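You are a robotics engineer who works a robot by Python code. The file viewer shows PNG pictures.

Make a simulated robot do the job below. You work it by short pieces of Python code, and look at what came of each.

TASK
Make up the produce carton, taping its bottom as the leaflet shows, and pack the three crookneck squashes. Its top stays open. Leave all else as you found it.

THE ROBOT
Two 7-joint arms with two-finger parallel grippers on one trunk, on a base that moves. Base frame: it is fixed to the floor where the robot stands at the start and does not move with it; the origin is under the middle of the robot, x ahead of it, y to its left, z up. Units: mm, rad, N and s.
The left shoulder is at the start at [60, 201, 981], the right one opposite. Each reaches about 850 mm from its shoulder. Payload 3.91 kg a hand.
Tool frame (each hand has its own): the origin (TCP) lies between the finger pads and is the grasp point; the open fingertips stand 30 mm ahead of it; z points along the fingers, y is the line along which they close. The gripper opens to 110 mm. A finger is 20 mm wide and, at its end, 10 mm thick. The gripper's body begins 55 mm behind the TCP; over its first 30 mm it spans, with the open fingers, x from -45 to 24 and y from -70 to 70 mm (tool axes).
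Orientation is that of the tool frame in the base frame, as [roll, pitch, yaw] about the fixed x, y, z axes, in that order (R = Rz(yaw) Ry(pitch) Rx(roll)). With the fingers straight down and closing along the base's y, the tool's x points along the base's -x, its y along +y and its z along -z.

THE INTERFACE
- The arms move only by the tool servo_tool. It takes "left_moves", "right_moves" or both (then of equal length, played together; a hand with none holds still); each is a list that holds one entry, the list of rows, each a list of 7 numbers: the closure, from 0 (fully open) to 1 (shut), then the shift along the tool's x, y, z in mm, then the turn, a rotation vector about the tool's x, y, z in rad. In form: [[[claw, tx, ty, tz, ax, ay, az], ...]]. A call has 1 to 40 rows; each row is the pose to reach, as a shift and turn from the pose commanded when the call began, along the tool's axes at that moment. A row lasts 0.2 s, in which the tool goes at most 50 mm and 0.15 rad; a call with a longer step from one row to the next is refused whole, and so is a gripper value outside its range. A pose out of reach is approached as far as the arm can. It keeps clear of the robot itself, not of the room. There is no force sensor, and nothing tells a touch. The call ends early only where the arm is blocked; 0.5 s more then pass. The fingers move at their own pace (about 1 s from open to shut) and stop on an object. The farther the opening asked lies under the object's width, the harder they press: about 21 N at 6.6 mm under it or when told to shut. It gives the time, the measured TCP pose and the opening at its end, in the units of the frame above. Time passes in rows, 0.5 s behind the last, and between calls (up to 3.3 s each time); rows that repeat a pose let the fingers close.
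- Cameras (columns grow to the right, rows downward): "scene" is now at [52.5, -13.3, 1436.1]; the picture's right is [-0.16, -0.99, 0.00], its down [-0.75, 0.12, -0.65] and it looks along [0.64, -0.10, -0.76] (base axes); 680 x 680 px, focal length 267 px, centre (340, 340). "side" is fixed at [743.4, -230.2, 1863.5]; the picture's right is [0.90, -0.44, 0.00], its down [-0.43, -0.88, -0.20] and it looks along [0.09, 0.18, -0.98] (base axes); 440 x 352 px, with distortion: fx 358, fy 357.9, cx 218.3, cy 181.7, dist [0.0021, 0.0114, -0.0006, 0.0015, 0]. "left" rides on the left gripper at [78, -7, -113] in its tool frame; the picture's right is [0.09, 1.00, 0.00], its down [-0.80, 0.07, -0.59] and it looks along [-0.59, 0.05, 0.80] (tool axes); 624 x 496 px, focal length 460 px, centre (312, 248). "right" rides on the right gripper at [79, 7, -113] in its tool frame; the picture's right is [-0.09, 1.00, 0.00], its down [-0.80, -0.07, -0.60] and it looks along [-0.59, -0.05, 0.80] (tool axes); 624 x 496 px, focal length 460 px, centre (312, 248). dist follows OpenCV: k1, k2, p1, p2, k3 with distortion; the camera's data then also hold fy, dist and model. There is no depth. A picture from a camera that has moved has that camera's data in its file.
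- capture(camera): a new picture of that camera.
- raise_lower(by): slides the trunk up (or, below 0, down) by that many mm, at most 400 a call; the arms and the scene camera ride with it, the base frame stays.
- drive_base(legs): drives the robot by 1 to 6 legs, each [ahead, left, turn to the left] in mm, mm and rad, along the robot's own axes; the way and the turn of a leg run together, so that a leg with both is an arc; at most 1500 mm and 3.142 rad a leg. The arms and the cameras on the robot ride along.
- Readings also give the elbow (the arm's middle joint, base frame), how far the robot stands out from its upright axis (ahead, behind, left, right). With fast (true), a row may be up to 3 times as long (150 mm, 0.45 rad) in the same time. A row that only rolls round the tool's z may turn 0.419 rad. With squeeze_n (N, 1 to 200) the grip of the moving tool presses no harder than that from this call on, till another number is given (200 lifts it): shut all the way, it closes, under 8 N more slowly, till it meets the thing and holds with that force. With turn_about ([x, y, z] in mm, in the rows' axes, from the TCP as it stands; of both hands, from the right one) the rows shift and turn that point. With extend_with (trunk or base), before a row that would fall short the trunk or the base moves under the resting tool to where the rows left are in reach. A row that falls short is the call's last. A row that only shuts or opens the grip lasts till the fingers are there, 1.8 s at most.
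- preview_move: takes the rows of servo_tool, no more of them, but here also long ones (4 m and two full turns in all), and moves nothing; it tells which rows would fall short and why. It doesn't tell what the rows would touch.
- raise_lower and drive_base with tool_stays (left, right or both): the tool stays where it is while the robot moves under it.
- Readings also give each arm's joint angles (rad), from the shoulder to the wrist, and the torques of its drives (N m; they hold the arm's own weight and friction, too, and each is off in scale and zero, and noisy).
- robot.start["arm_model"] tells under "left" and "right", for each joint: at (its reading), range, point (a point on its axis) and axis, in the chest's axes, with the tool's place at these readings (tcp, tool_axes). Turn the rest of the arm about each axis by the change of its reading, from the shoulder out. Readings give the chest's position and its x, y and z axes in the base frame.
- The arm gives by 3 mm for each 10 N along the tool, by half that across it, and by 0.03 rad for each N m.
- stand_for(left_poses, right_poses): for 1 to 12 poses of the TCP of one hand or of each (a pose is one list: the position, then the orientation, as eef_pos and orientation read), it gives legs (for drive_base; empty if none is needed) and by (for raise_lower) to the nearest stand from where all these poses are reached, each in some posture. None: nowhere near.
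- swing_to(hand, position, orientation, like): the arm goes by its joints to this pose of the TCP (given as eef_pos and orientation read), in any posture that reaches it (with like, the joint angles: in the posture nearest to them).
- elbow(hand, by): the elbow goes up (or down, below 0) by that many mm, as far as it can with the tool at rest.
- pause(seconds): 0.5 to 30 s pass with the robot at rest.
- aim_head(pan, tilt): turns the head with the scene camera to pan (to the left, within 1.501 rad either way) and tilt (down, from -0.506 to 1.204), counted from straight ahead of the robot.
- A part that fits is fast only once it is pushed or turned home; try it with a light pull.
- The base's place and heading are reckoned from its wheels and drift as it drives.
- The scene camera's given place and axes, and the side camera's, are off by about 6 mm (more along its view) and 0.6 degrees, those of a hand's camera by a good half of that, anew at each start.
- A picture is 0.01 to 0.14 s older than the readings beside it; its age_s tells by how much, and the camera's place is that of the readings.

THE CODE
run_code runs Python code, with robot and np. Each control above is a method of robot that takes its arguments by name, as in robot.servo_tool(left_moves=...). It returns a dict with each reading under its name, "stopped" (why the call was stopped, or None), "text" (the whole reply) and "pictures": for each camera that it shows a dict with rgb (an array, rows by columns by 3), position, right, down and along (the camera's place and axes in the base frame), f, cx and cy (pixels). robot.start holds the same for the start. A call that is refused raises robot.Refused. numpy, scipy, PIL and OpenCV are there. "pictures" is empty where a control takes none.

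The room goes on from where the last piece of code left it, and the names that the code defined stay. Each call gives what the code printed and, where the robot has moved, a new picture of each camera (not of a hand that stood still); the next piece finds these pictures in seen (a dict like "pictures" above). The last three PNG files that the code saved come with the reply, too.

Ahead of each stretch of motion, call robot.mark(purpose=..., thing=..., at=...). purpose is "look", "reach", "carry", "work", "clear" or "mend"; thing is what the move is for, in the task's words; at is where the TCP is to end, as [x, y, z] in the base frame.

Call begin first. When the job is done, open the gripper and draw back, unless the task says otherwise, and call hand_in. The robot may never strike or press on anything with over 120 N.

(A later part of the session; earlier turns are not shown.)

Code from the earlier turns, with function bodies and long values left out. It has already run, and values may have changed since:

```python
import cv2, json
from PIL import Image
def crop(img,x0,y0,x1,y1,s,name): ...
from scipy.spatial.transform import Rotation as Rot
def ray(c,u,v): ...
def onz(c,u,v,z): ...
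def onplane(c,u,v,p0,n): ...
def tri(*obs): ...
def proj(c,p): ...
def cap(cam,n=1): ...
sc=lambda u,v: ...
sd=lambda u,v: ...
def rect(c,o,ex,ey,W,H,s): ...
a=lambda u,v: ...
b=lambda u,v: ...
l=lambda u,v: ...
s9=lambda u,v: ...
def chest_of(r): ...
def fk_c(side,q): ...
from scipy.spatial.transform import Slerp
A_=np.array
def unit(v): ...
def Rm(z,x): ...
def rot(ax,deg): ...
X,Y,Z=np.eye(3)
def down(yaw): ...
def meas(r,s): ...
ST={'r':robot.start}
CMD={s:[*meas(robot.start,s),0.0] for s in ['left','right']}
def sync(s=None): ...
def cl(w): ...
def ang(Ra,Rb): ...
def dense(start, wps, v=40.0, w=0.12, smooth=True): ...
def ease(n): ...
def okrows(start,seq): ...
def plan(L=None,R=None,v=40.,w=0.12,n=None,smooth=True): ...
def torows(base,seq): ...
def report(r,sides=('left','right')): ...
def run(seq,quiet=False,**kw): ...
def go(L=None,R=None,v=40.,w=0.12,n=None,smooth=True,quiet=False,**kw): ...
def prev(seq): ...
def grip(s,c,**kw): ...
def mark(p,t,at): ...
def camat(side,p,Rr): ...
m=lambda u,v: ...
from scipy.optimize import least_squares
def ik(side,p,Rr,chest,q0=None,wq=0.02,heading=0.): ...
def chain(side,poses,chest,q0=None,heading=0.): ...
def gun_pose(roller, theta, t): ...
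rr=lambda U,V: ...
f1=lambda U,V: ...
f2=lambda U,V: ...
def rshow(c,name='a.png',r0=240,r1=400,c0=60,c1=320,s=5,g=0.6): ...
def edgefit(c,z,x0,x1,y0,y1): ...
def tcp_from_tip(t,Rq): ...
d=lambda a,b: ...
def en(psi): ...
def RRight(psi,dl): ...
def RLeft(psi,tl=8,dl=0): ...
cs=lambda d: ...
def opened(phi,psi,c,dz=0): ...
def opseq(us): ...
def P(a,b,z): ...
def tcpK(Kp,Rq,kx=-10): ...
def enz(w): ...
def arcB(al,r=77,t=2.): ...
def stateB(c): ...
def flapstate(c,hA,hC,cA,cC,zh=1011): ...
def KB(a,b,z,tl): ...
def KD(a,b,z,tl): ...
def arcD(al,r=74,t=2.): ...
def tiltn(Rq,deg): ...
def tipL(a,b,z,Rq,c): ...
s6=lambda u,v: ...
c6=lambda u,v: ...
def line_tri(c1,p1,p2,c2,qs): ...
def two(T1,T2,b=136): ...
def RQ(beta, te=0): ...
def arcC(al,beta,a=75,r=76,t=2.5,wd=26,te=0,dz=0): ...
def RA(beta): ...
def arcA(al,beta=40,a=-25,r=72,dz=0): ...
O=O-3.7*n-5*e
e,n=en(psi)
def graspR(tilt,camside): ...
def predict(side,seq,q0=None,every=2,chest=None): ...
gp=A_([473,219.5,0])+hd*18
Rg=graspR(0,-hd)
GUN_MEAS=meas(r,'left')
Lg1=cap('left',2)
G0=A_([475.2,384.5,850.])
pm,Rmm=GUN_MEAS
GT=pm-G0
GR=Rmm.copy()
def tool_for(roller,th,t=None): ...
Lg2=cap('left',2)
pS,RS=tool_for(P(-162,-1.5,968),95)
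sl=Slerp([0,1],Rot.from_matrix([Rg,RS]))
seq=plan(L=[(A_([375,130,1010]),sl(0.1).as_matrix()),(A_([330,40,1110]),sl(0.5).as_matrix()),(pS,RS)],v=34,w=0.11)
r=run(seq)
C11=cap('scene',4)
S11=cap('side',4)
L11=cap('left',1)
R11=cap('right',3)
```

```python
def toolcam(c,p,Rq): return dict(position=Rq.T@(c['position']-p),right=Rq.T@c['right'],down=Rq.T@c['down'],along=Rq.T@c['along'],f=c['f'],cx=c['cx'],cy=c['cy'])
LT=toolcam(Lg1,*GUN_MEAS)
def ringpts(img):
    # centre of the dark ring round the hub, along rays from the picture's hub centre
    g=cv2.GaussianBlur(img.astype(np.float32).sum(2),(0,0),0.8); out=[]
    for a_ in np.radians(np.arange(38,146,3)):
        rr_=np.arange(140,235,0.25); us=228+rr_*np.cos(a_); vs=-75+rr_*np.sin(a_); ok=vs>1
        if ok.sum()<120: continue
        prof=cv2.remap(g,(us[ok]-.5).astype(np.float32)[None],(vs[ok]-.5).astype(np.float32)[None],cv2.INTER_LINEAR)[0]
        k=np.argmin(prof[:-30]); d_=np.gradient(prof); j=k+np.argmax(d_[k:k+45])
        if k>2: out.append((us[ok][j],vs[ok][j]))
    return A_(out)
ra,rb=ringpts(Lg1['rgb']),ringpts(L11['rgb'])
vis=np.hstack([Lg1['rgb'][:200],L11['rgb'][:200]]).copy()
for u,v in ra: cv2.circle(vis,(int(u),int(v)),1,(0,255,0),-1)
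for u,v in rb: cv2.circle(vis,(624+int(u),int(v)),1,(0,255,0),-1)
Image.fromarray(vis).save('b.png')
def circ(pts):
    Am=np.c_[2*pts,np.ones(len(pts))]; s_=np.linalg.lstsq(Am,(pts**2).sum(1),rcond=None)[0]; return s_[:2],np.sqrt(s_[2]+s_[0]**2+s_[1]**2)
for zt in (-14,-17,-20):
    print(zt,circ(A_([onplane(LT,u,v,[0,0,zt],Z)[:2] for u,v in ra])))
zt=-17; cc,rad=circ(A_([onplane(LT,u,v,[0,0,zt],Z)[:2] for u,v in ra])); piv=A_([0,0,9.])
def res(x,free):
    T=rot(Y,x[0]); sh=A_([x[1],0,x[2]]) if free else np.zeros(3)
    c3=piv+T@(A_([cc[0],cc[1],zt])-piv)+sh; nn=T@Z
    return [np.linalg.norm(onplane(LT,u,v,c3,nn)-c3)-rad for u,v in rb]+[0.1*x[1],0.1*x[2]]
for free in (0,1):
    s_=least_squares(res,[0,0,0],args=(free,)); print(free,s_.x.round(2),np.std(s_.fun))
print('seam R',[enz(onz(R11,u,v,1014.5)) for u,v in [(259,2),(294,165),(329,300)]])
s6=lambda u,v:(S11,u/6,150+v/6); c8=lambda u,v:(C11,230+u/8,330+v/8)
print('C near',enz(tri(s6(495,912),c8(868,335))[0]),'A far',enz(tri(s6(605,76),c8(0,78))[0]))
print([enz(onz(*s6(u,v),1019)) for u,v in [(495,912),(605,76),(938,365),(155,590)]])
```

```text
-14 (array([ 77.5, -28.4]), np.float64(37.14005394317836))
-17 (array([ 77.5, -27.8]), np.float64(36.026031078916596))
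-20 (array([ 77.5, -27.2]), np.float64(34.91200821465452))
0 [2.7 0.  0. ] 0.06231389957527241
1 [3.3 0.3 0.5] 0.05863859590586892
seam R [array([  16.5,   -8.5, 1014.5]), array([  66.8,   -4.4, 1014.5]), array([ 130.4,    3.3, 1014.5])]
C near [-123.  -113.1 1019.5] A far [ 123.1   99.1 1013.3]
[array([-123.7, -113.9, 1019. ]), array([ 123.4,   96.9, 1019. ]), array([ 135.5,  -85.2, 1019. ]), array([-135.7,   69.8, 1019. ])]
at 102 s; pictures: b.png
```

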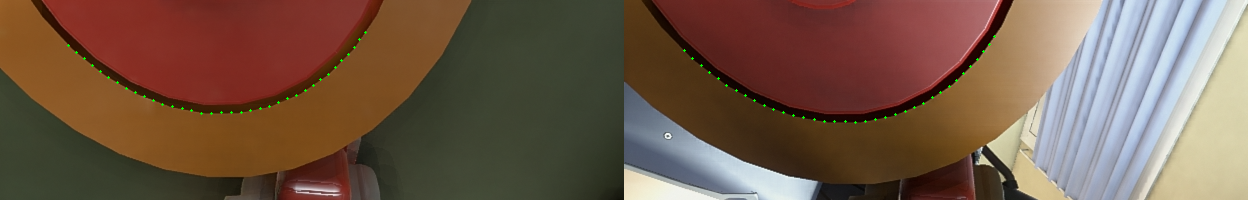

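```python
O=O-8.3*n; psi=26.; e,n=en(psi); print(O)
# gun pose in the tool frame: correct by the pivot
def setgun(deg,sh=(0,0,0)):
    global GT,GR
    pm,Rmm=GUN_MEAS; Rg_t=Rmm.T; og_t=Rmm.T@(G0-pm); T=rot(Y,deg)
    Rg2=T@Rg_t; og2=piv+T@(og_t-piv)+A_(sh,float)
    GR=Rg2.T; GT=-Rg2.T@og2
setgun(3.0)
def roller(r):
    p,Rq=meas(r,'left'); Rgun=Rq@GR.T; ro=p-Rgun@GT; up=-Rgun[:,1]
    return enz(ro),np.degrees(np.arctan2(up[2],up@e)),np.degrees(np.arcsin(up@n))
print(roller(ST['r']))
def gpose(a,z,th,b=0.): p,Rq=tool_for(P(a,b,z),th); return (p,Rq,1.0)
mark('work','tape',gpose(-140,963,95)[0])
r=go(L=[gpose(-158,965,95,8),gpose(-149,964,95)],v=14,w=0.06); print(roller(r))
r=go(L=[gpose(-138.5,964,95)],v=6); print(roller(r))
C11=cap('scene',4); L11=cap('left',1); crop(C11['rgb'],230,330,370,470,8,'a.png')
```

```text
[503. -47.   0.]
(array([-159.5,   35.8,  966.4]), np.float64(95.26124895256987), np.float64(-3.0235912559368883))
left pos [ 353.2 -111.9 1142.7] err [ 0.3 -0.4 -3.2] angerr 0.1 w 21.9 q [-0.12, 0.41, -0.05, 2.51, 2.05, 1.22, -3.0] tq [-2.82, -10.23, 1.87, -3.13, 0.12, 1.96, 0.15] elb [190.2, 176.2, 1418.4]
t 103.1 chest [1.1, -117.0, 1121.8] stopped None
(array([-149.2,   -0.6,  960.8]), np.float64(94.9130007220314), np.float64(0.03931391120580025))
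left pos [ 360.2 -105.3 1143.7] err [-2.2  1.6 -2.2] angerr 1.2 w 21.9 q [-0.1, 0.41, -0.06, 2.48, 2.01, 1.22, -2.95] tq [-2.31, -10.43, 0.78, -4.62, 0.64, 1.82, -0.36] elb [193.5, 176.8, 1419.0]
t 104.0 chest [0.7, -117.0, 1121.8] stopped None
(array([-143.3,    2. ,  961.6]), np.float64(93.88404089029552), np.float64(0.1442499264082451))
at 104 s; pictures: scene, left, side, a.png
```

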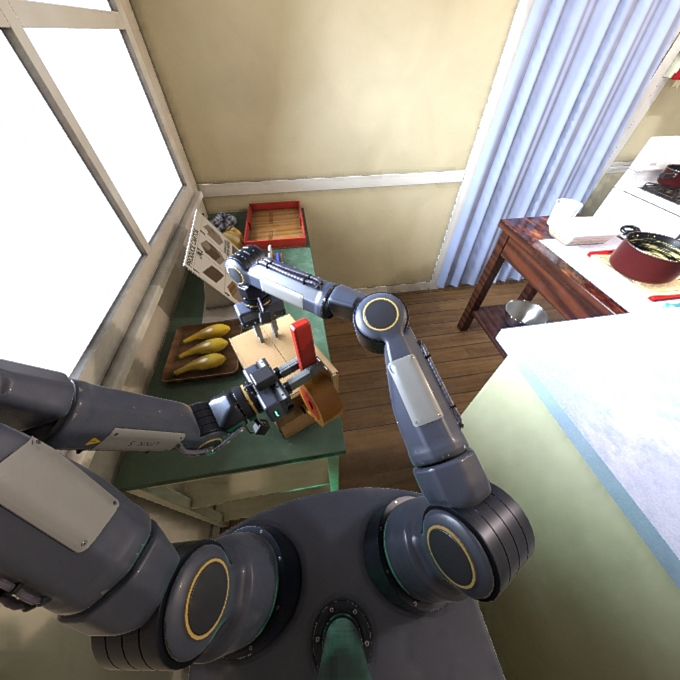

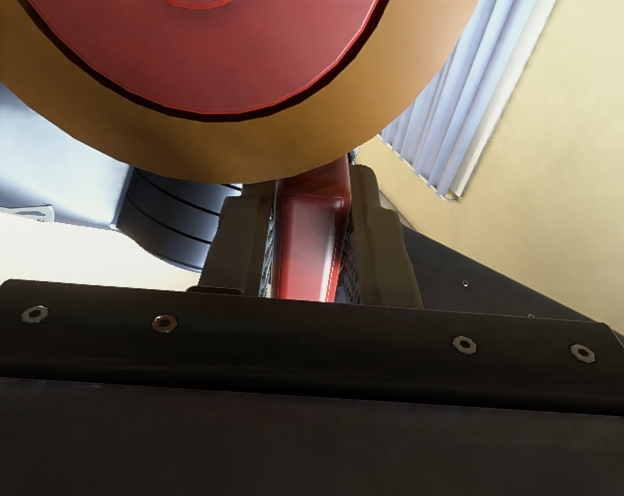

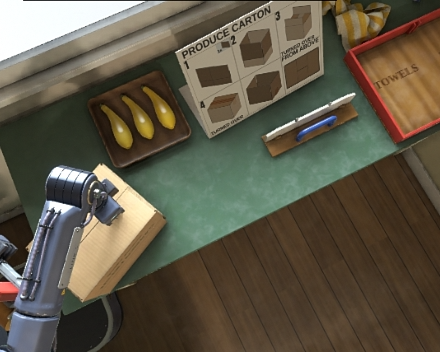

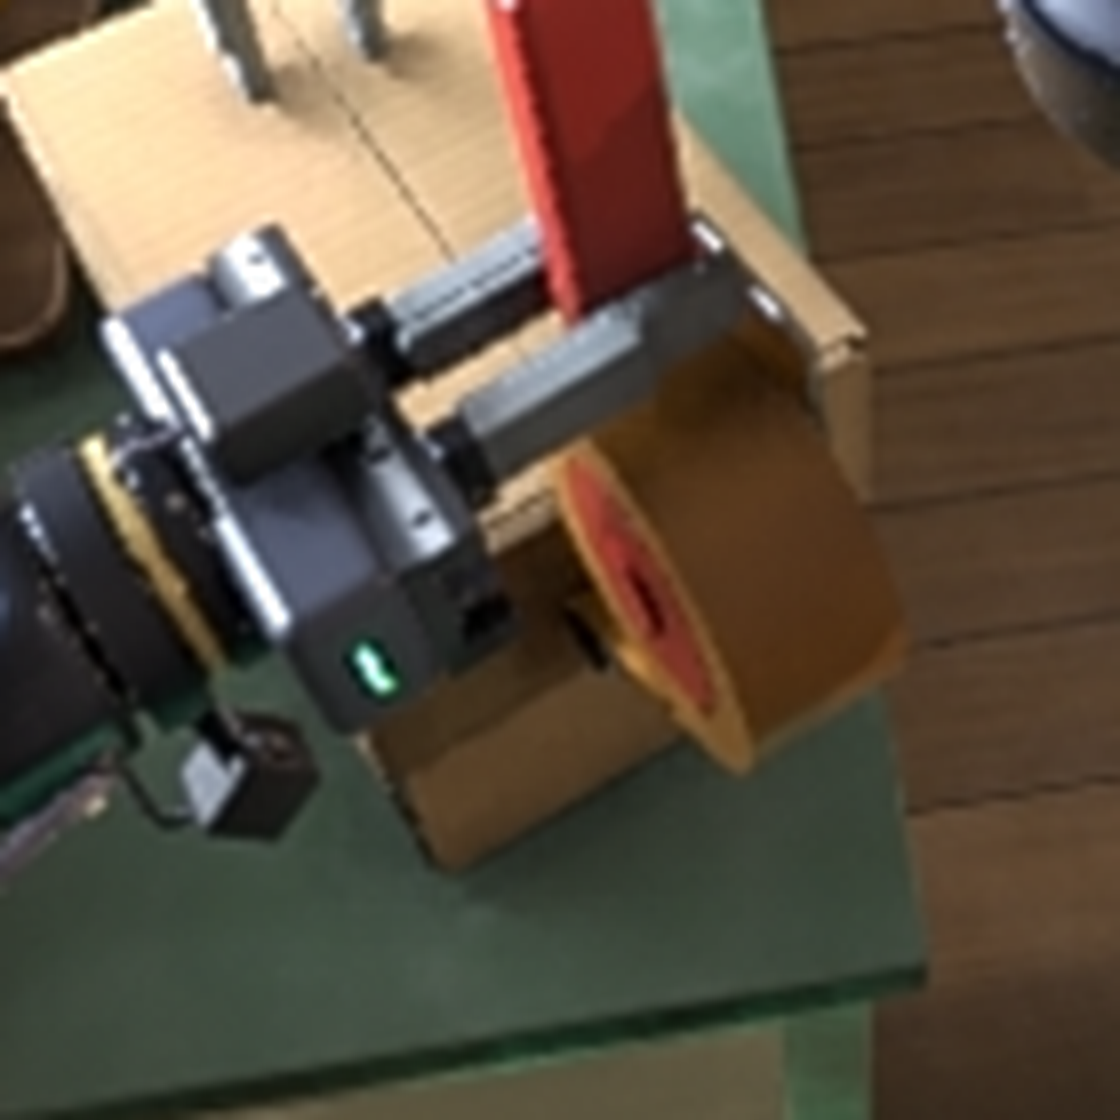

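```python
print('roller end',enz(onplane(*c8(583,632)[:0],C11,230+583/8,330+632/8,P(-143,0,0),e)))
r=go(L=[gpose(-136.5,964,95,-1.5),gpose(-136.5,1005,94,-1.5)],v=8,smooth=False); print(roller(r))
C11=cap('scene',6); L11=cap('left',1); im=C11['rgb'][370:440,275:345].astype(float); Image.fromarray((255*(im/255)**0.65).astype(np.uint8)).resize((1050,1050),Image.BICUBIC).save('a.png')
```

```text
roller end [-143.    24.3  965.9]
left pos [ 365.6 -106.7 1185.9] err [-2.1 -0.7 -1.2] angerr 1.0 w 22.0 q [-0.14, 0.24, -0.03, 2.44, 2.0, 1.1, -2.75] tq [-2.62, -9.73, 1.03, -6.23, 0.98, 1.68, -0.34] elb [141.0, 186.7, 1435.1]
t 105.9 chest [0.3, -116.6, 1121.0] stopped None
(array([-141.9,   -1.4, 1003.6]), np.float64(93.00104111523214), np.float64(0.05736991832741341))
at 106 s; pictures: scene, left, side, a.png
```

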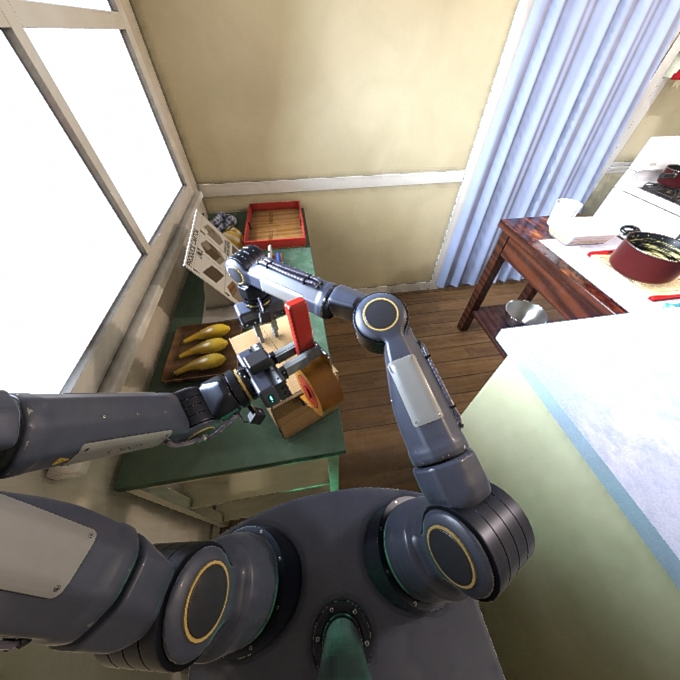

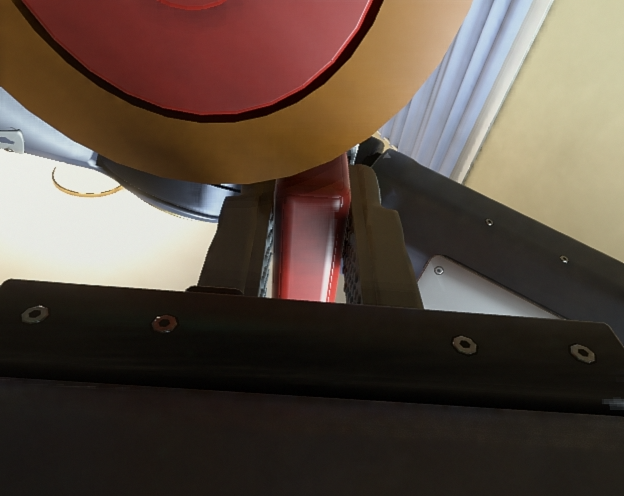

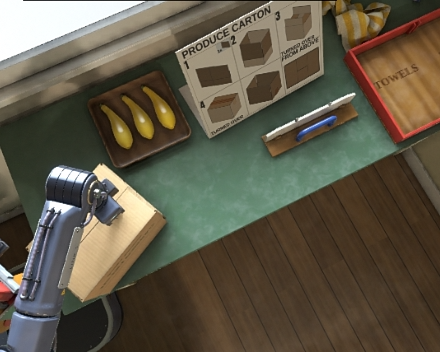

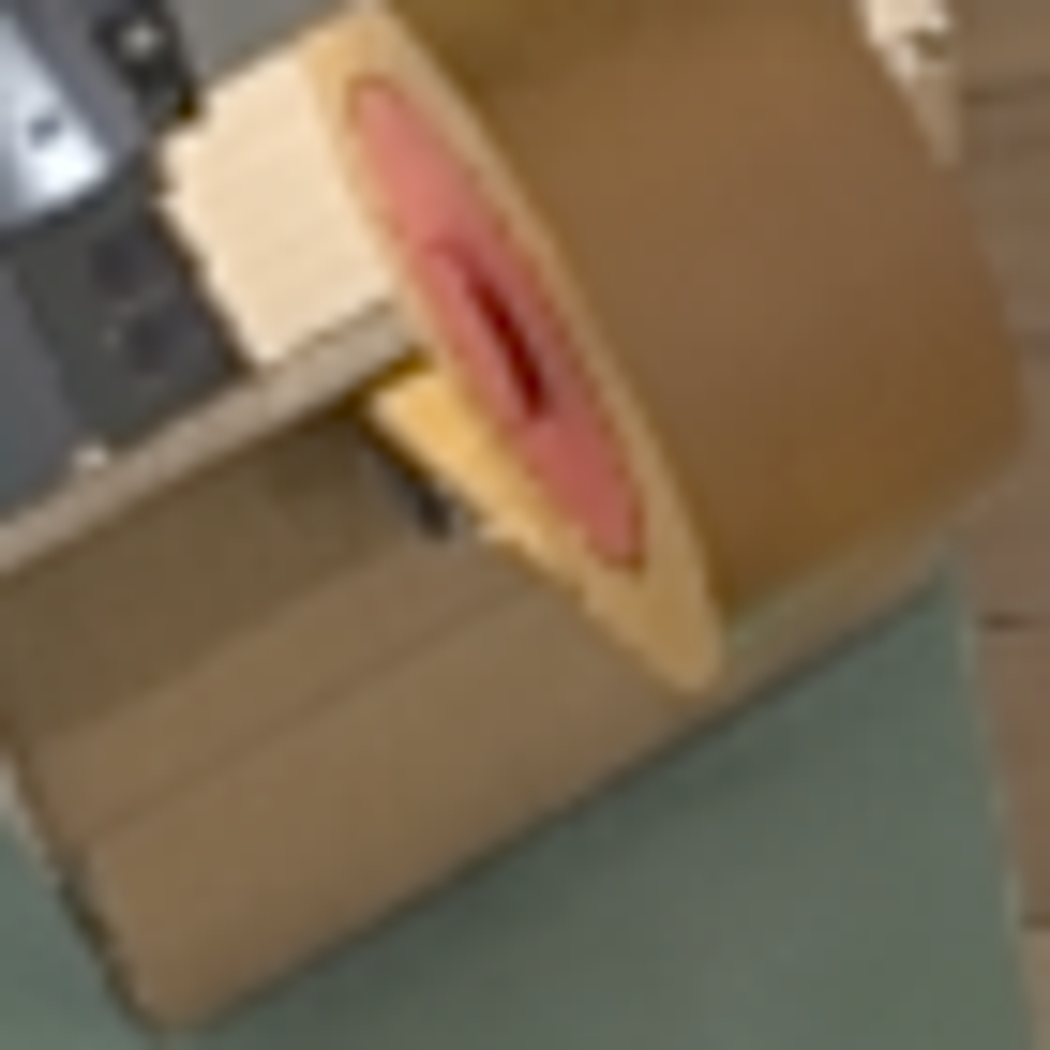

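```python
mark('work','tape',gpose(-65,1023.5,98)[0])
r=go(L=[gpose(-136,1011,94,-1),gpose(-133.5,1018,94,-1),gpose(-128,1022,95,-1),gpose(-120,1023.5,96,-1)],v=5,w=0.03); print(roller(r))
r=go(L=[gpose(-65,1023.5,98,-1)],v=10,w=0.03); print(roller(r)); report(r,['right'])
C11=cap('scene',6); L11=cap('left',1); S11=cap('side',3); im=C11['rgb'][350:440,260:350].astype(float); Image.fromarray((255*(im/255)**0.65).astype(np.uint8)).resize((1080,1080),Image.BICUBIC).save('a.png')
```

```text
left pos [ 374.8 -101.2 1203.6] err [-1.8 -0.1 -1.5] angerr 1.7 w 23.2 q [-0.14, 0.19, -0.03, 2.4, 1.94, 1.06, -2.67] tq [-0.74, -7.33, -0.33, -6.34, 0.87, 0.59, -0.67] elb [122.6, 188.4, 1436.2]
t 107.6 chest [-0.1, -116.6, 1121.1] stopped None
(array([-127.1,   -1. , 1021.6]), np.float64(94.31734457741373), np.float64(0.2129323798896946))
left pos [ 417.3  -79.3 1202.7] err [-3.   0.5 -1.7] angerr 2.3 w 30.5 q [-0.08, 0.27, -0.07, 2.25, 1.82, 1.1, -2.6] tq [-1.23, -10.21, -0.21, -7.46, 1.21, 0.54, -1.01] elb [149.4, 189.9, 1427.9]
t 109.4 chest [-0.0, -116.7, 1121.0] stopped None
(array([ -74.6,   -0.1, 1021.1]), np.float64(95.78792557341477), np.float64(0.28906982016183547))
right pos [ 571.2  -10.8 1043.6] err [-0.4  2.4  9.1] angerr 0.3 w 30.2 q [-0.3, 1.34, 0.94, 0.72, -1.15, 1.63, 0.54] tq [-3.86, -9.86, 1.52, -0.27, 0.26, -0.01, -0.02] elb [372.9, -253.5, 1227.8]
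t 109.4 chest [-0.0, -116.7, 1121.0] stopped None
at 109 s; pictures: scene, left, side, a.png
```

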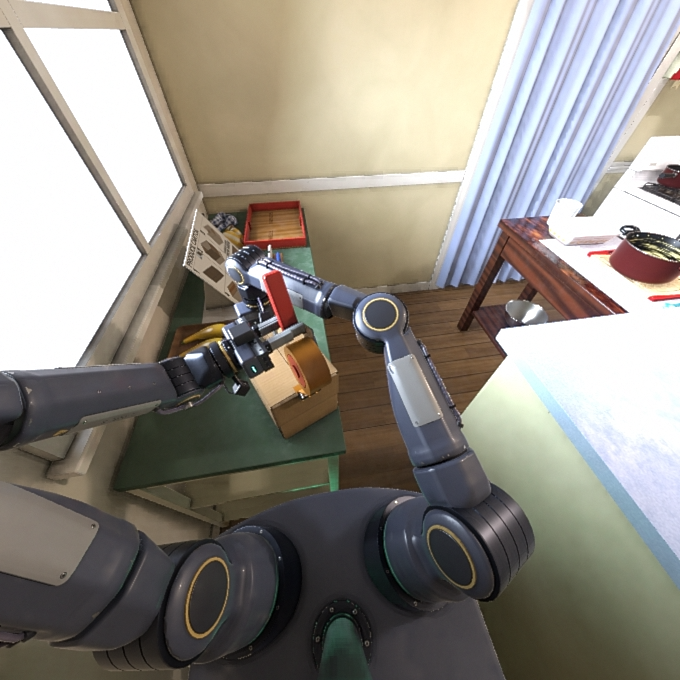

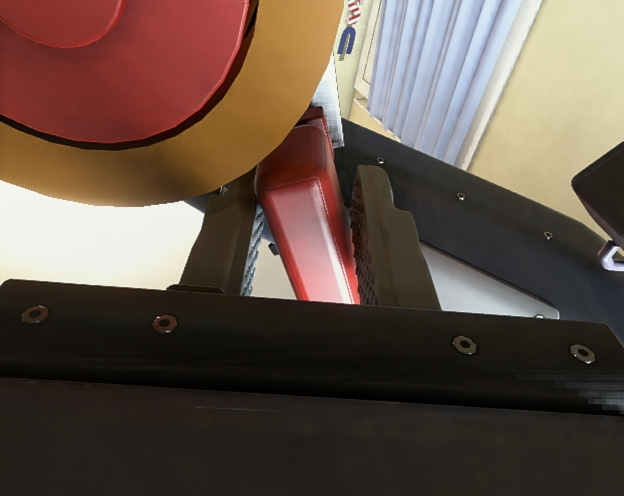

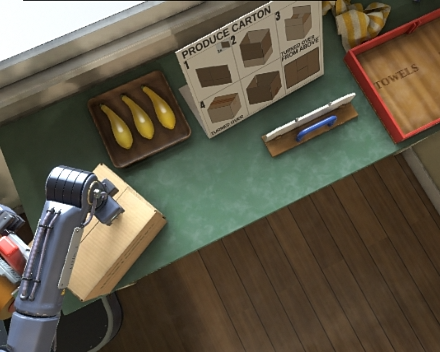

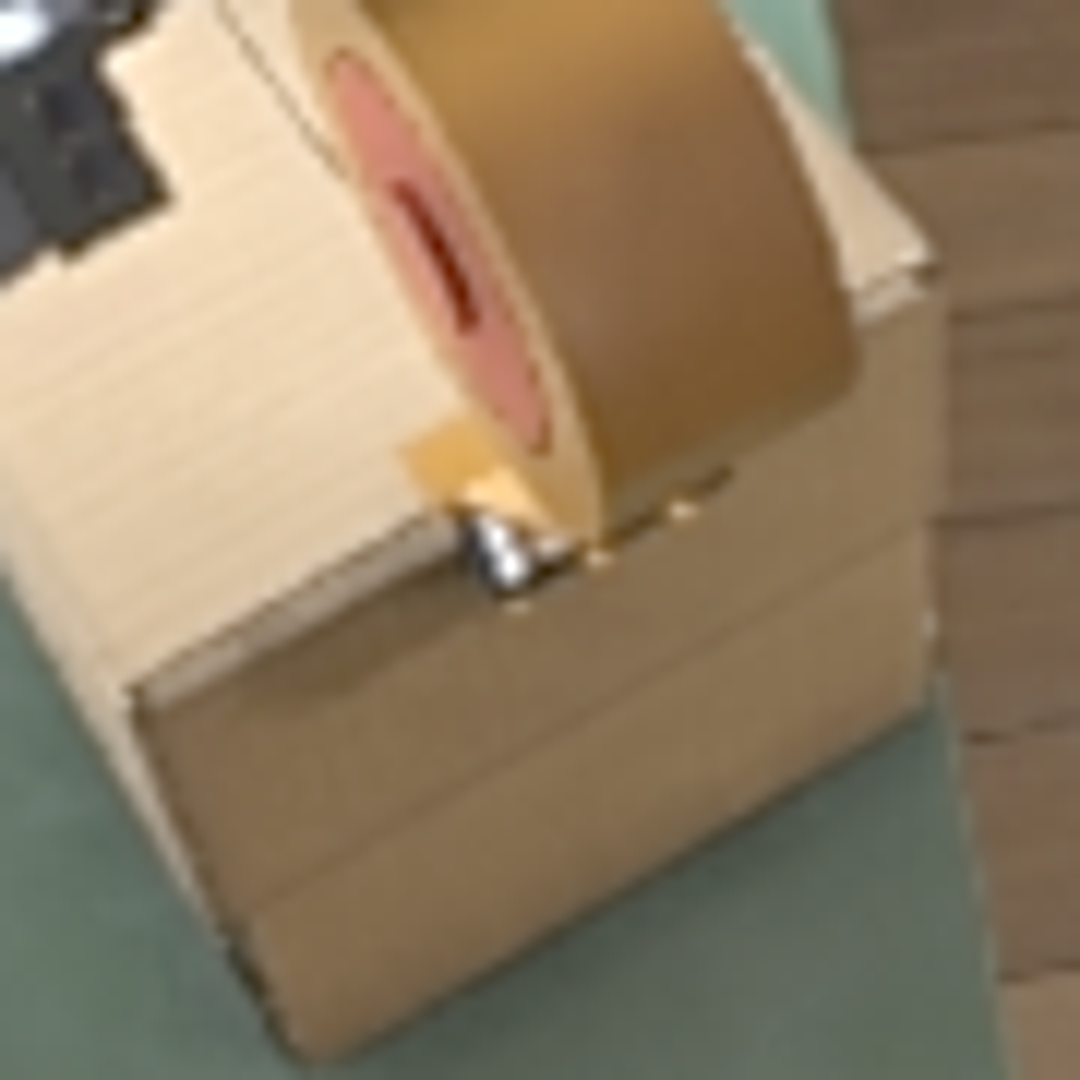

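```python
C11=cap('scene',10)
def overlay(c,box,s,polys,name,g=0.65):
    x0,y0,x1,y1=box; im=c['rgb'][y0:y1,x0:x1].astype(float); im=(255*(im/255)**g).astype(np.uint8)
    im=A_(Image.fromarray(im).resize(((x1-x0)*s,(y1-y0)*s),Image.BICUBIC)); im2=im.copy()
    for col,pl in polys:
        q=A_([(proj(c,p)-[x0,y0])*s for p in pl]).round().astype(np.int32); cv2.polylines(im2,[q],False,col,1)
    Image.fromarray(np.hstack([im,im2])).save(name)
tab=[P(-130.3,b,z) for b,z in [(24,1011),(24,962),(-24,962),(-24,1011),(24,1011)]]
wall=[P(-130.3,b,z) for b,z in [(91,1011),(91,915),(-91,915),(-91,1011),(91,1011)]]
top=[P(a_,b,1014) for a_,b in [(-127,24),(-60,24),(-60,-24),(-127,-24)]]
overlay(C11,(270,360,345,435),10,[((0,255,0),tab),((0,0,255),wall),((255,0,0),top)],'a.png')
Image.fromarray(L11['rgb'][:320]).resize((1248,640),Image.LANCZOS).save('b.png')
```

```text
at 109 s; pictures: a.png, b.png
```

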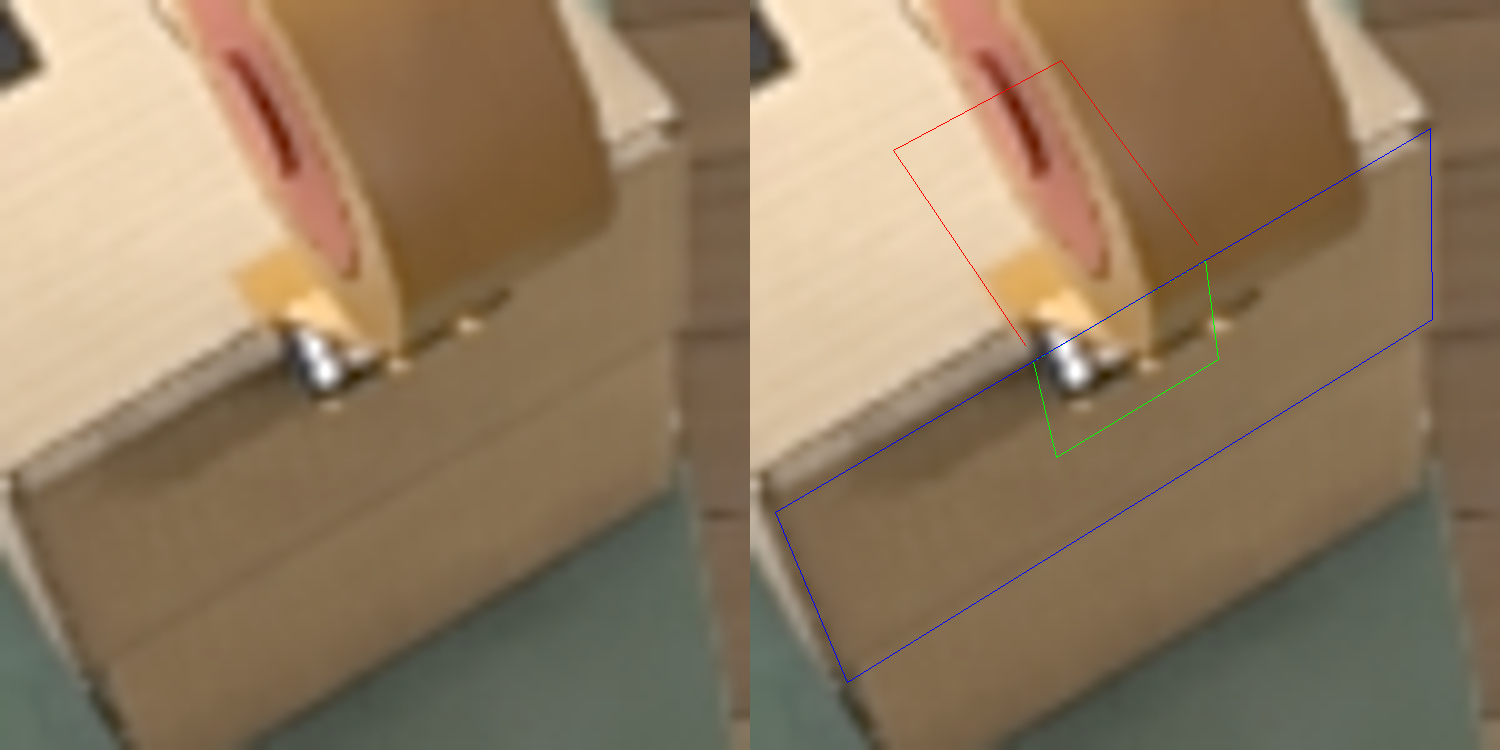

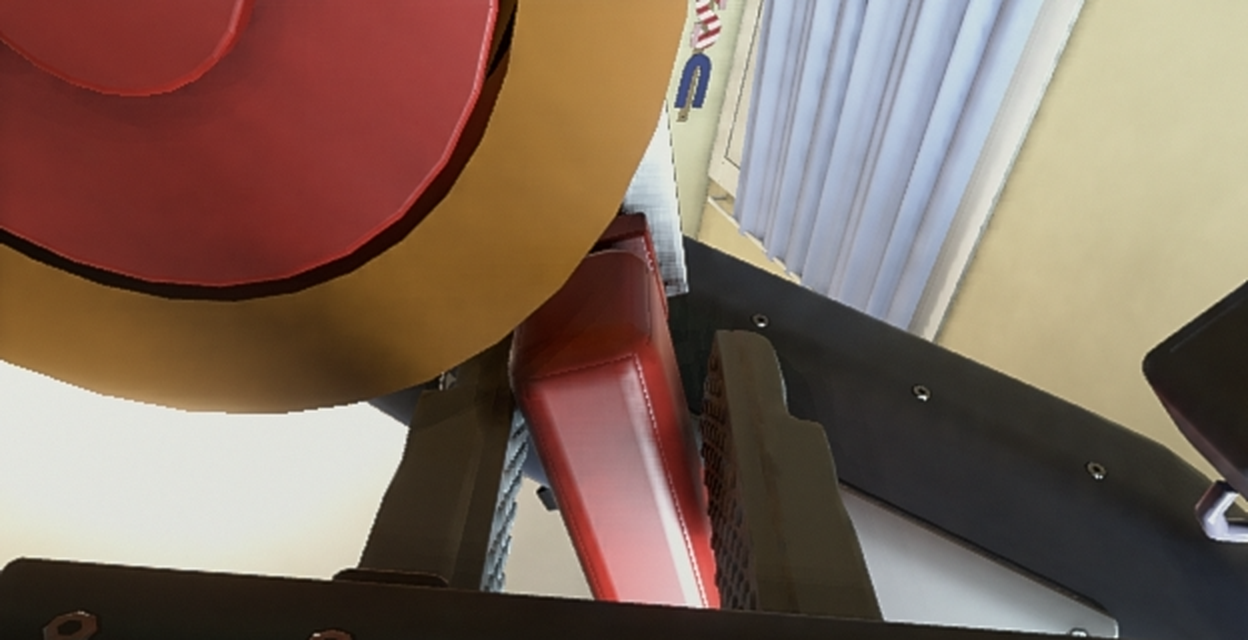

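```python
def edge_along(g,p0,p1,sign,n_=120):
    t=np.linspace(0,1,n_); us=p0[0]+(p1[0]-p0[0])*t; vs=p0[1]+(p1[1]-p0[1])*t
    prof=cv2.remap(g,(us-.5).astype(np.float32)[None],(vs-.5).astype(np.float32)[None],cv2.INTER_LINEAR)[0]
    j=np.argmax(sign*np.gradient(prof)); return (us[j],vs[j])
# reference circles from the picture at the pick (outer rim of the roll, dark ring, hub button)
g0=cv2.GaussianBlur(Lg1['rgb'][...,0].astype(np.float32),(0,0),0.8)
o0=A_([edge_along(g0,(228+235*np.cos(a_),-75+235*np.sin(a_)),(228+275*np.cos(a_),-75+275*np.sin(a_)),-1) for a_ in np.radians([22,28,34,40,46,52,100,106,112,118,124,130,136,142,148])])
for zt in (-14,-17,-20): print(zt,circ(A_([onplane(LT,u,v,[0,0,zt],Z)[:2] for u,v in o0])),circ(A_([onplane(LT,u,v,[0,0,zt],Z)[:2] for u,v in ra])))
zt=-17; cc,rad=circ(A_([onplane(LT,u,v,[0,0,zt],Z)[:2] for u,v in ra])); co,rado=circ(A_([onplane(LT,u,v,[0,0,zt],Z)[:2] for u,v in o0]))
ring1=A_([(0,243),(60,277),(140,297),(220,300),(300,287),(370,255),(430,205),(485,135),(507,60)])/2
out1=A_([(0,361),(100,396),(200,412),(300,411),(400,391),(500,343),(580,268),(640,165),(684,40)])/2
hL=A_([(527,420),(590,596)])/2; hR=A_([(672,345),(716,590)])/2
def fitgun(ring,outer,lines=(),x0=None):
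    def res(x):
        T=Rot.from_rotvec(np.radians(x[:3])).as_matrix(); f=lambda p:piv+T@(A_(p,float)-piv)+x[3:6]; nn=T@Z; out=[]
        c3=f([*cc,zt]); out+=[np.linalg.norm(onplane(LT,u,v,c3,nn)-c3)-rad for u,v in ring]
        c3=f([*co,zt]); out+=[np.linalg.norm(onplane(LT,u,v,c3,nn)-c3)-rado for u,v in outer]
        for pts,a_,b_ in lines:
            a_,b_=f(a_),f(b_)
            for u,v in pts:
                o,d=ray(LT,u,v); m_=unit(np.cross(d,b_-a_)); out.append(0.7*(a_-o)@m_)
        return out+[0.5*x[0],0.03*x[3],0.1*x[4],0.05*x[5]]
    s_=least_squares(res,np.zeros(6) if x0 is None else x0); return s_.x,np.std(s_.fun)
x,sd_=fitgun(ring1,out1,[(hL,(15,-10.9,-3),(-80,-10.9,-3))],A_([0,5,-15,0,0,0.])); print(x,sd_)
x2,sd_=fitgun(ring1,out1,[],A_([0,5,-15,0,0,0.])); print(x2,sd_)
def setgun6(x):
    global GT,GR
    pm,Rmm=GUN_MEAS; Rg_t=Rmm.T; og_t=Rmm.T@(G0-pm); T=Rot.from_rotvec(np.radians(x[:3])).as_matrix()
    Rg2=T@Rg_t; og2=piv+T@(og_t-piv)+x[3:6]; GR=Rg2.T; GT=-Rg2.T@og2
setgun6(x); print(roller(ST['r']))
def gunpolys(r):
    p,Rq=meas(r,'left'); Rgun=Rq@GR.T; ro=p-Rgun@GT; f=lambda v:ro+Rgun@A_(v,float); t=np.linspace(0,2*np.pi,25)
    return [((0,255,255),[f([12*np.cos(a_),12*np.sin(a_),25]) for a_ in t]),((0,255,255),[f([-39+51*np.cos(a_),-113+51*np.sin(a_),25]) for a_ in t]),((255,0,255),[f([-19,-17,25]),f([-19,-17,-25])]),((255,255,0),[f([9,-8,25]),f([-62,-67,25])])]
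overlay(C11,(270,335,345,420),10,gunpolys(ST['r'])+[((0,0,255),wall)],'a.png')
```

```text
-14 (array([ 77.4, -28.2]), np.float64(52.84192316338935)) (array([ 77.5, -28.4]), np.float64(37.14005394317836))
-17 (array([ 77.4, -27.6]), np.float64(51.2569197951751)) (array([ 77.5, -27.8]), np.float64(36.026031078916596))
-20 (array([ 77.5, -27. ]), np.float64(49.67191642696087)) (array([ 77.5, -27.2]), np.float64(34.91200821465452))
[ -0.1   3.7 -18.    4.9  -2.3  -1.2] 0.2493762351086014
[ -0.1   3.7 -19.6   6.4  -0.5  -1.2] 0.257129676450908
(array([-134.1,    3.9, 1020. ]), np.float64(77.8573947796715), np.float64(-0.6664651433556361))
at 109 s; pictures: a.png
```

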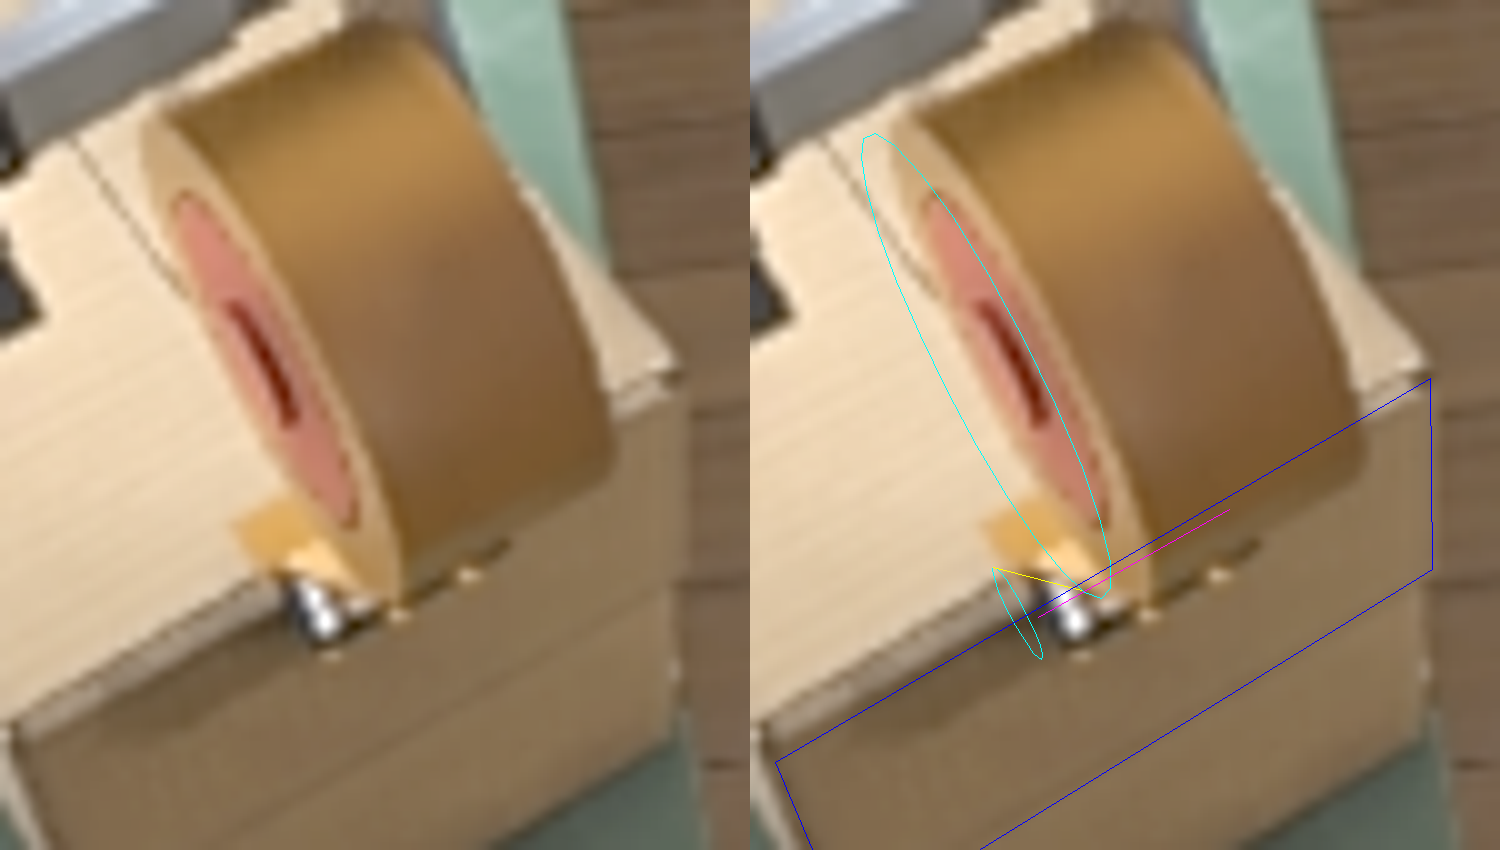

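```python
cs=cap('scene',6); cl_=cap('left',4); cr=cap('right',4); csd=cap('side',6)
Image.fromarray(cs['rgb']).resize((1020,1020),Image.LANCZOS).save('a.png')
Image.fromarray(np.hstack([cl_['rgb'],cr['rgb']])).save('b.png')
Image.fromarray(csd['rgb']).resize((1320,1056),Image.LANCZOS).save('c.png')
report(ST['r']); print(roller(ST['r'])); print(GT,GR)
```

```text
left pos [ 417.3  -79.3 1202.7] err [-3.   0.5 -1.7] angerr 2.3 w 30.5 q [-0.08, 0.27, -0.07, 2.25, 1.82, 1.1, -2.6] tq [-1.23, -10.21, -0.21, -7.46, 1.21, 0.54, -1.01] elb [149.4, 189.9, 1427.9]
right pos [ 571.2  -10.8 1043.6] err [-0.4  2.4  9.1] angerr 0.3 w 30.2 q [-0.3, 1.34, 0.94, 0.72, -1.15, 1.63, 0.54] tq [-3.86, -9.86, 1.52, -0.27, 0.26, -0.01, -0.02] elb [372.9, -253.5, 1227.8]
t 109.4 chest [-0.0, -116.7, 1121.0] stopped None
(array([-134.1,    3.9, 1020. ]), np.float64(77.8573947796715), np.float64(-0.6664651433556361))
[   3.4 -187.6    6.9] [[ 0.1  1.  -0. ]
 [ 1.  -0.1 -0.1]
 [-0.1  0.  -1. ]]
at 109 s; pictures: a.png, b.png, c.png
```

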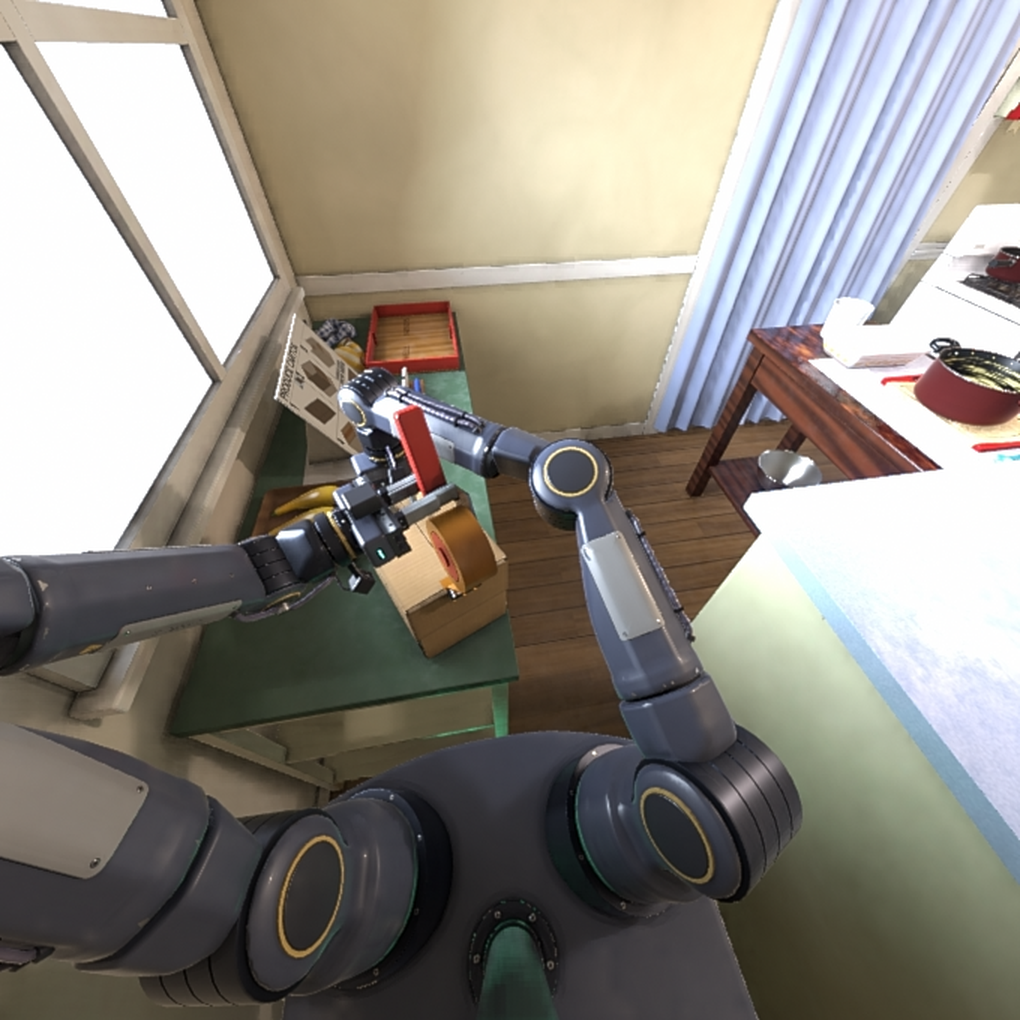

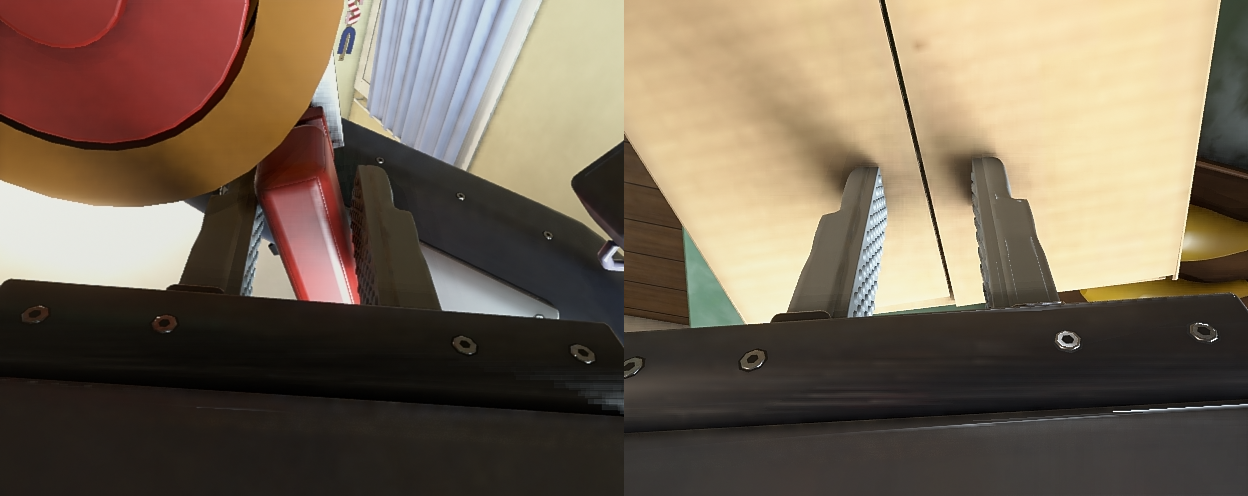

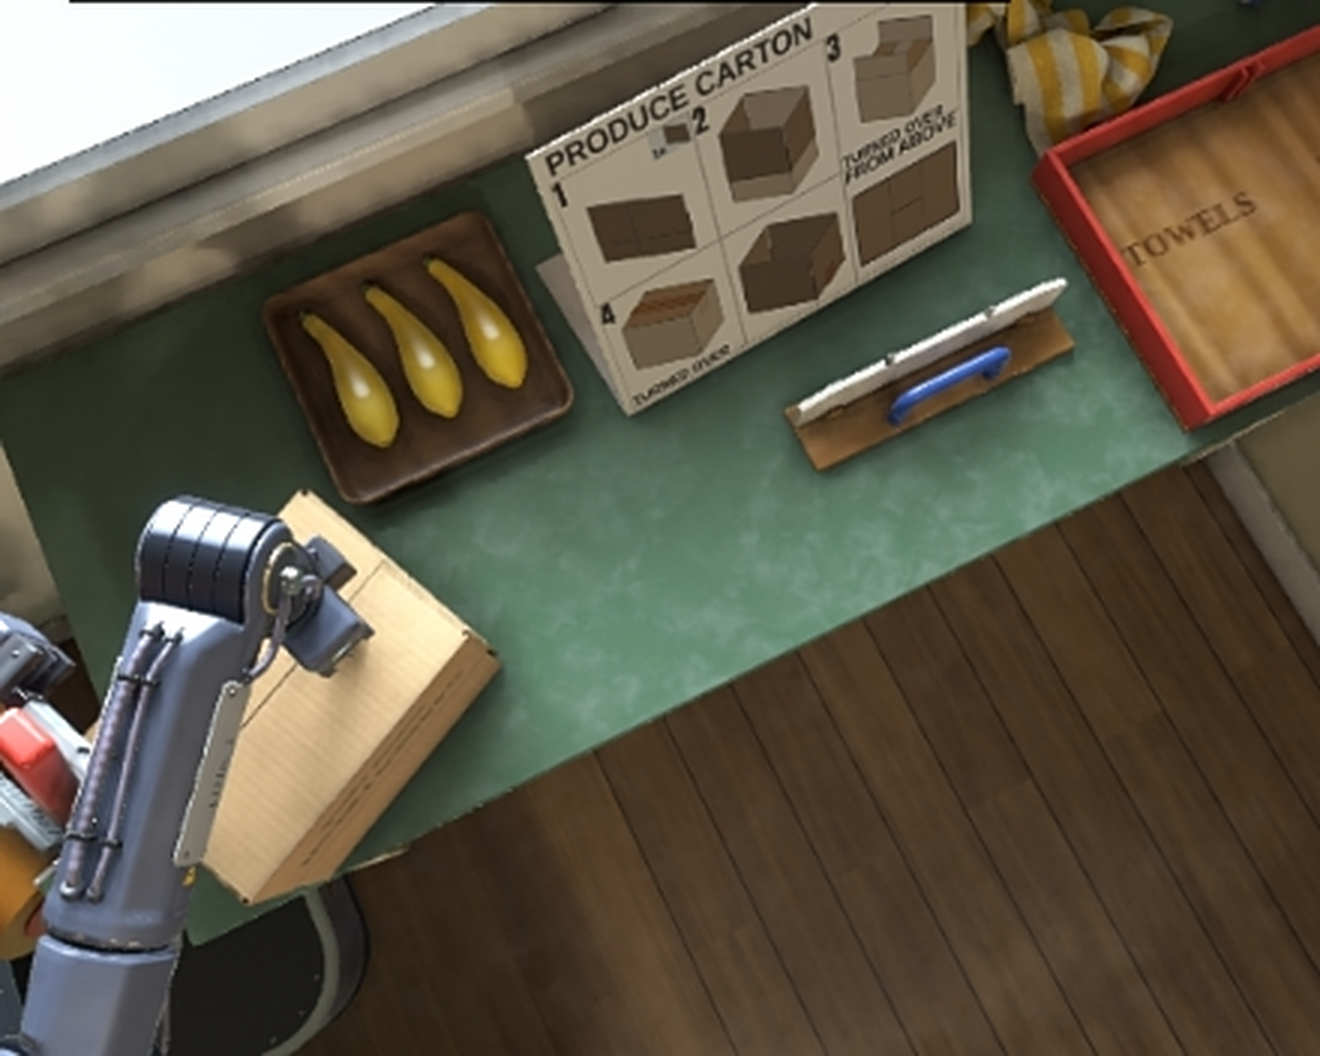

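```python
cs=cap('scene',16)
box=(255,320,350,450)
edge=[((0,255,0),[P(-130.3,-91,1014),P(-130.3,91,1014)]),((0,255,0),[P(-130.3,-91,915),P(-130.3,91,915)]),((255,0,0),[P(-130.3,0,1014),P(-130.3,0,964)]),((255,0,0),[P(-130.3,0,1014),P(130.3,0,1014)])]
overlay(cs,box,8,gunpolys(ST['r'])+edge,'a.png')
print(cs['position'],enz(A_(cs['position'])))
```

```text
[  50.6 -130.3 1576.9] [-443.2  123.5 1576.9]
at 109 s; pictures: a.png
```

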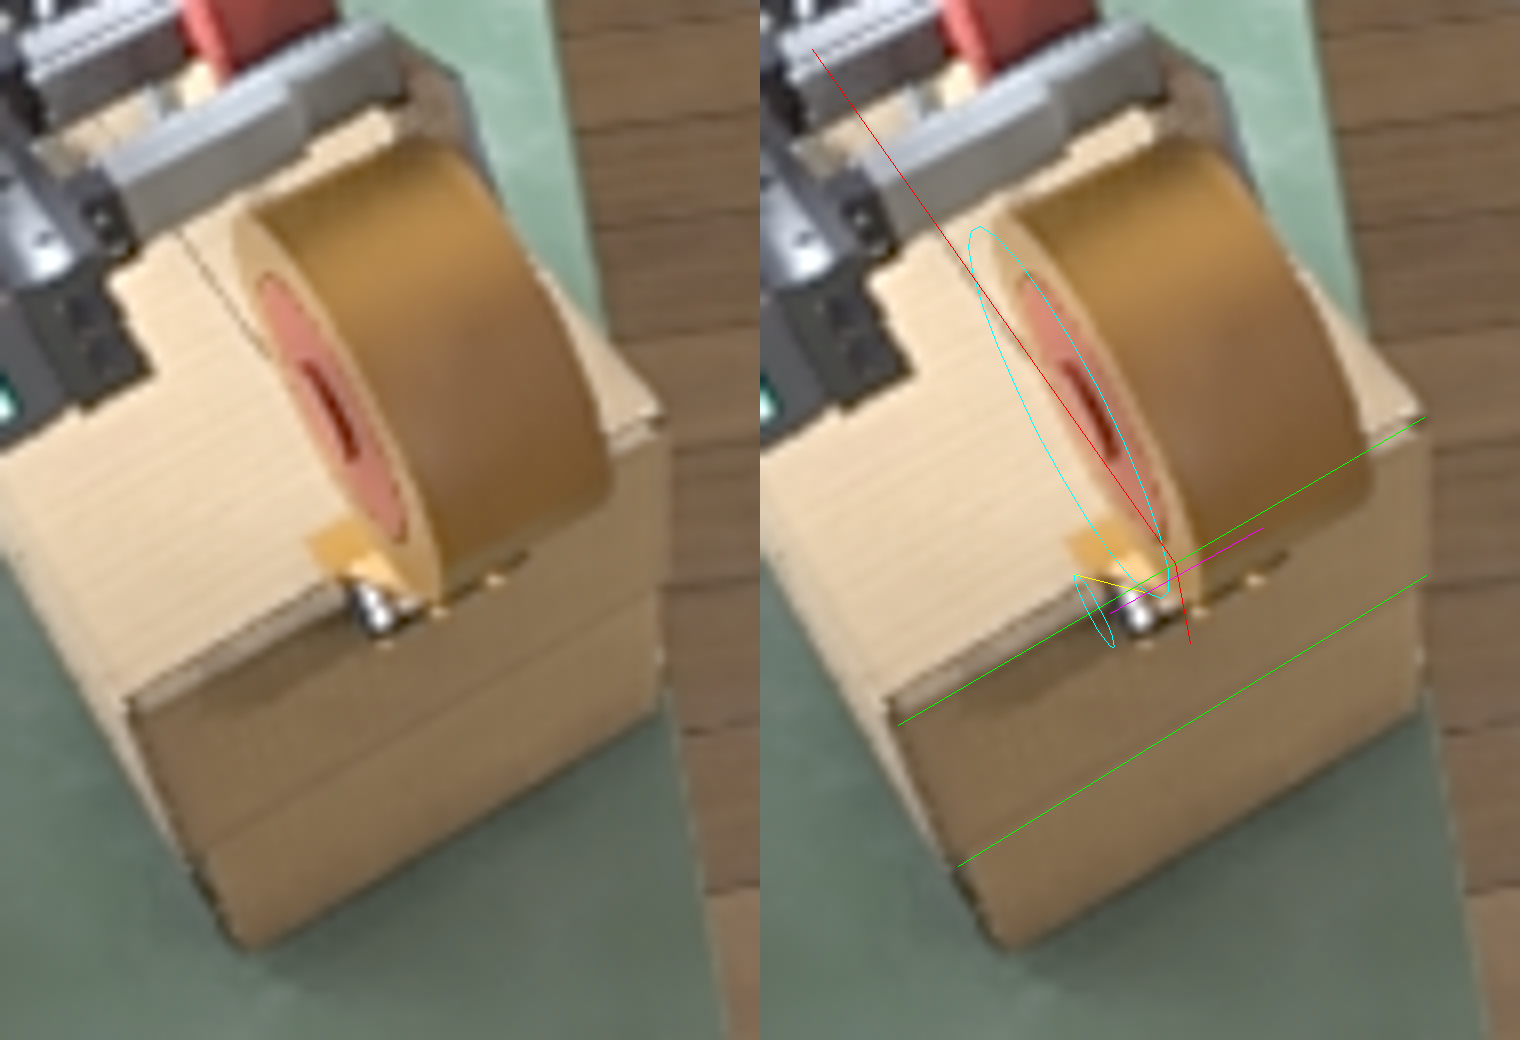

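```python
p0,R0,_=CMD['left']
mark('mend','tape gun',p0)
r=go(L=[(p0-2*e,rot(n,16)@R0,1.0)],w=0.06)
cs=cap('scene',12); cl_=cap('left',3)
Image.fromarray(cl_['rgb']).save('b.png')
setgun(3.5); print(roller(r))
overlay(cs,box,8,gunpolys(ST['r'])+edge,'a.png')
```

```text
left pos [ 416.9  -79.6 1204.3] err [-1.6  1.1 -0.1] angerr 0.4 w 23.9 q [-0.08, 0.26, -0.06, 2.27, 1.85, 1.09, -2.37] tq [-2.65, -10.46, 1.4, -5.6, 1.05, 1.13, -0.19] elb [140.9, 187.1, 1431.2]
t 111.1 chest [0.4, -116.5, 1121.0] stopped None
(array([-119.8,    1.5, 1024.1]), np.float64(81.6940471779574), np.float64(-0.2610991402970728))
at 111 s; pictures: scene, left, side, b.png, a.png
```

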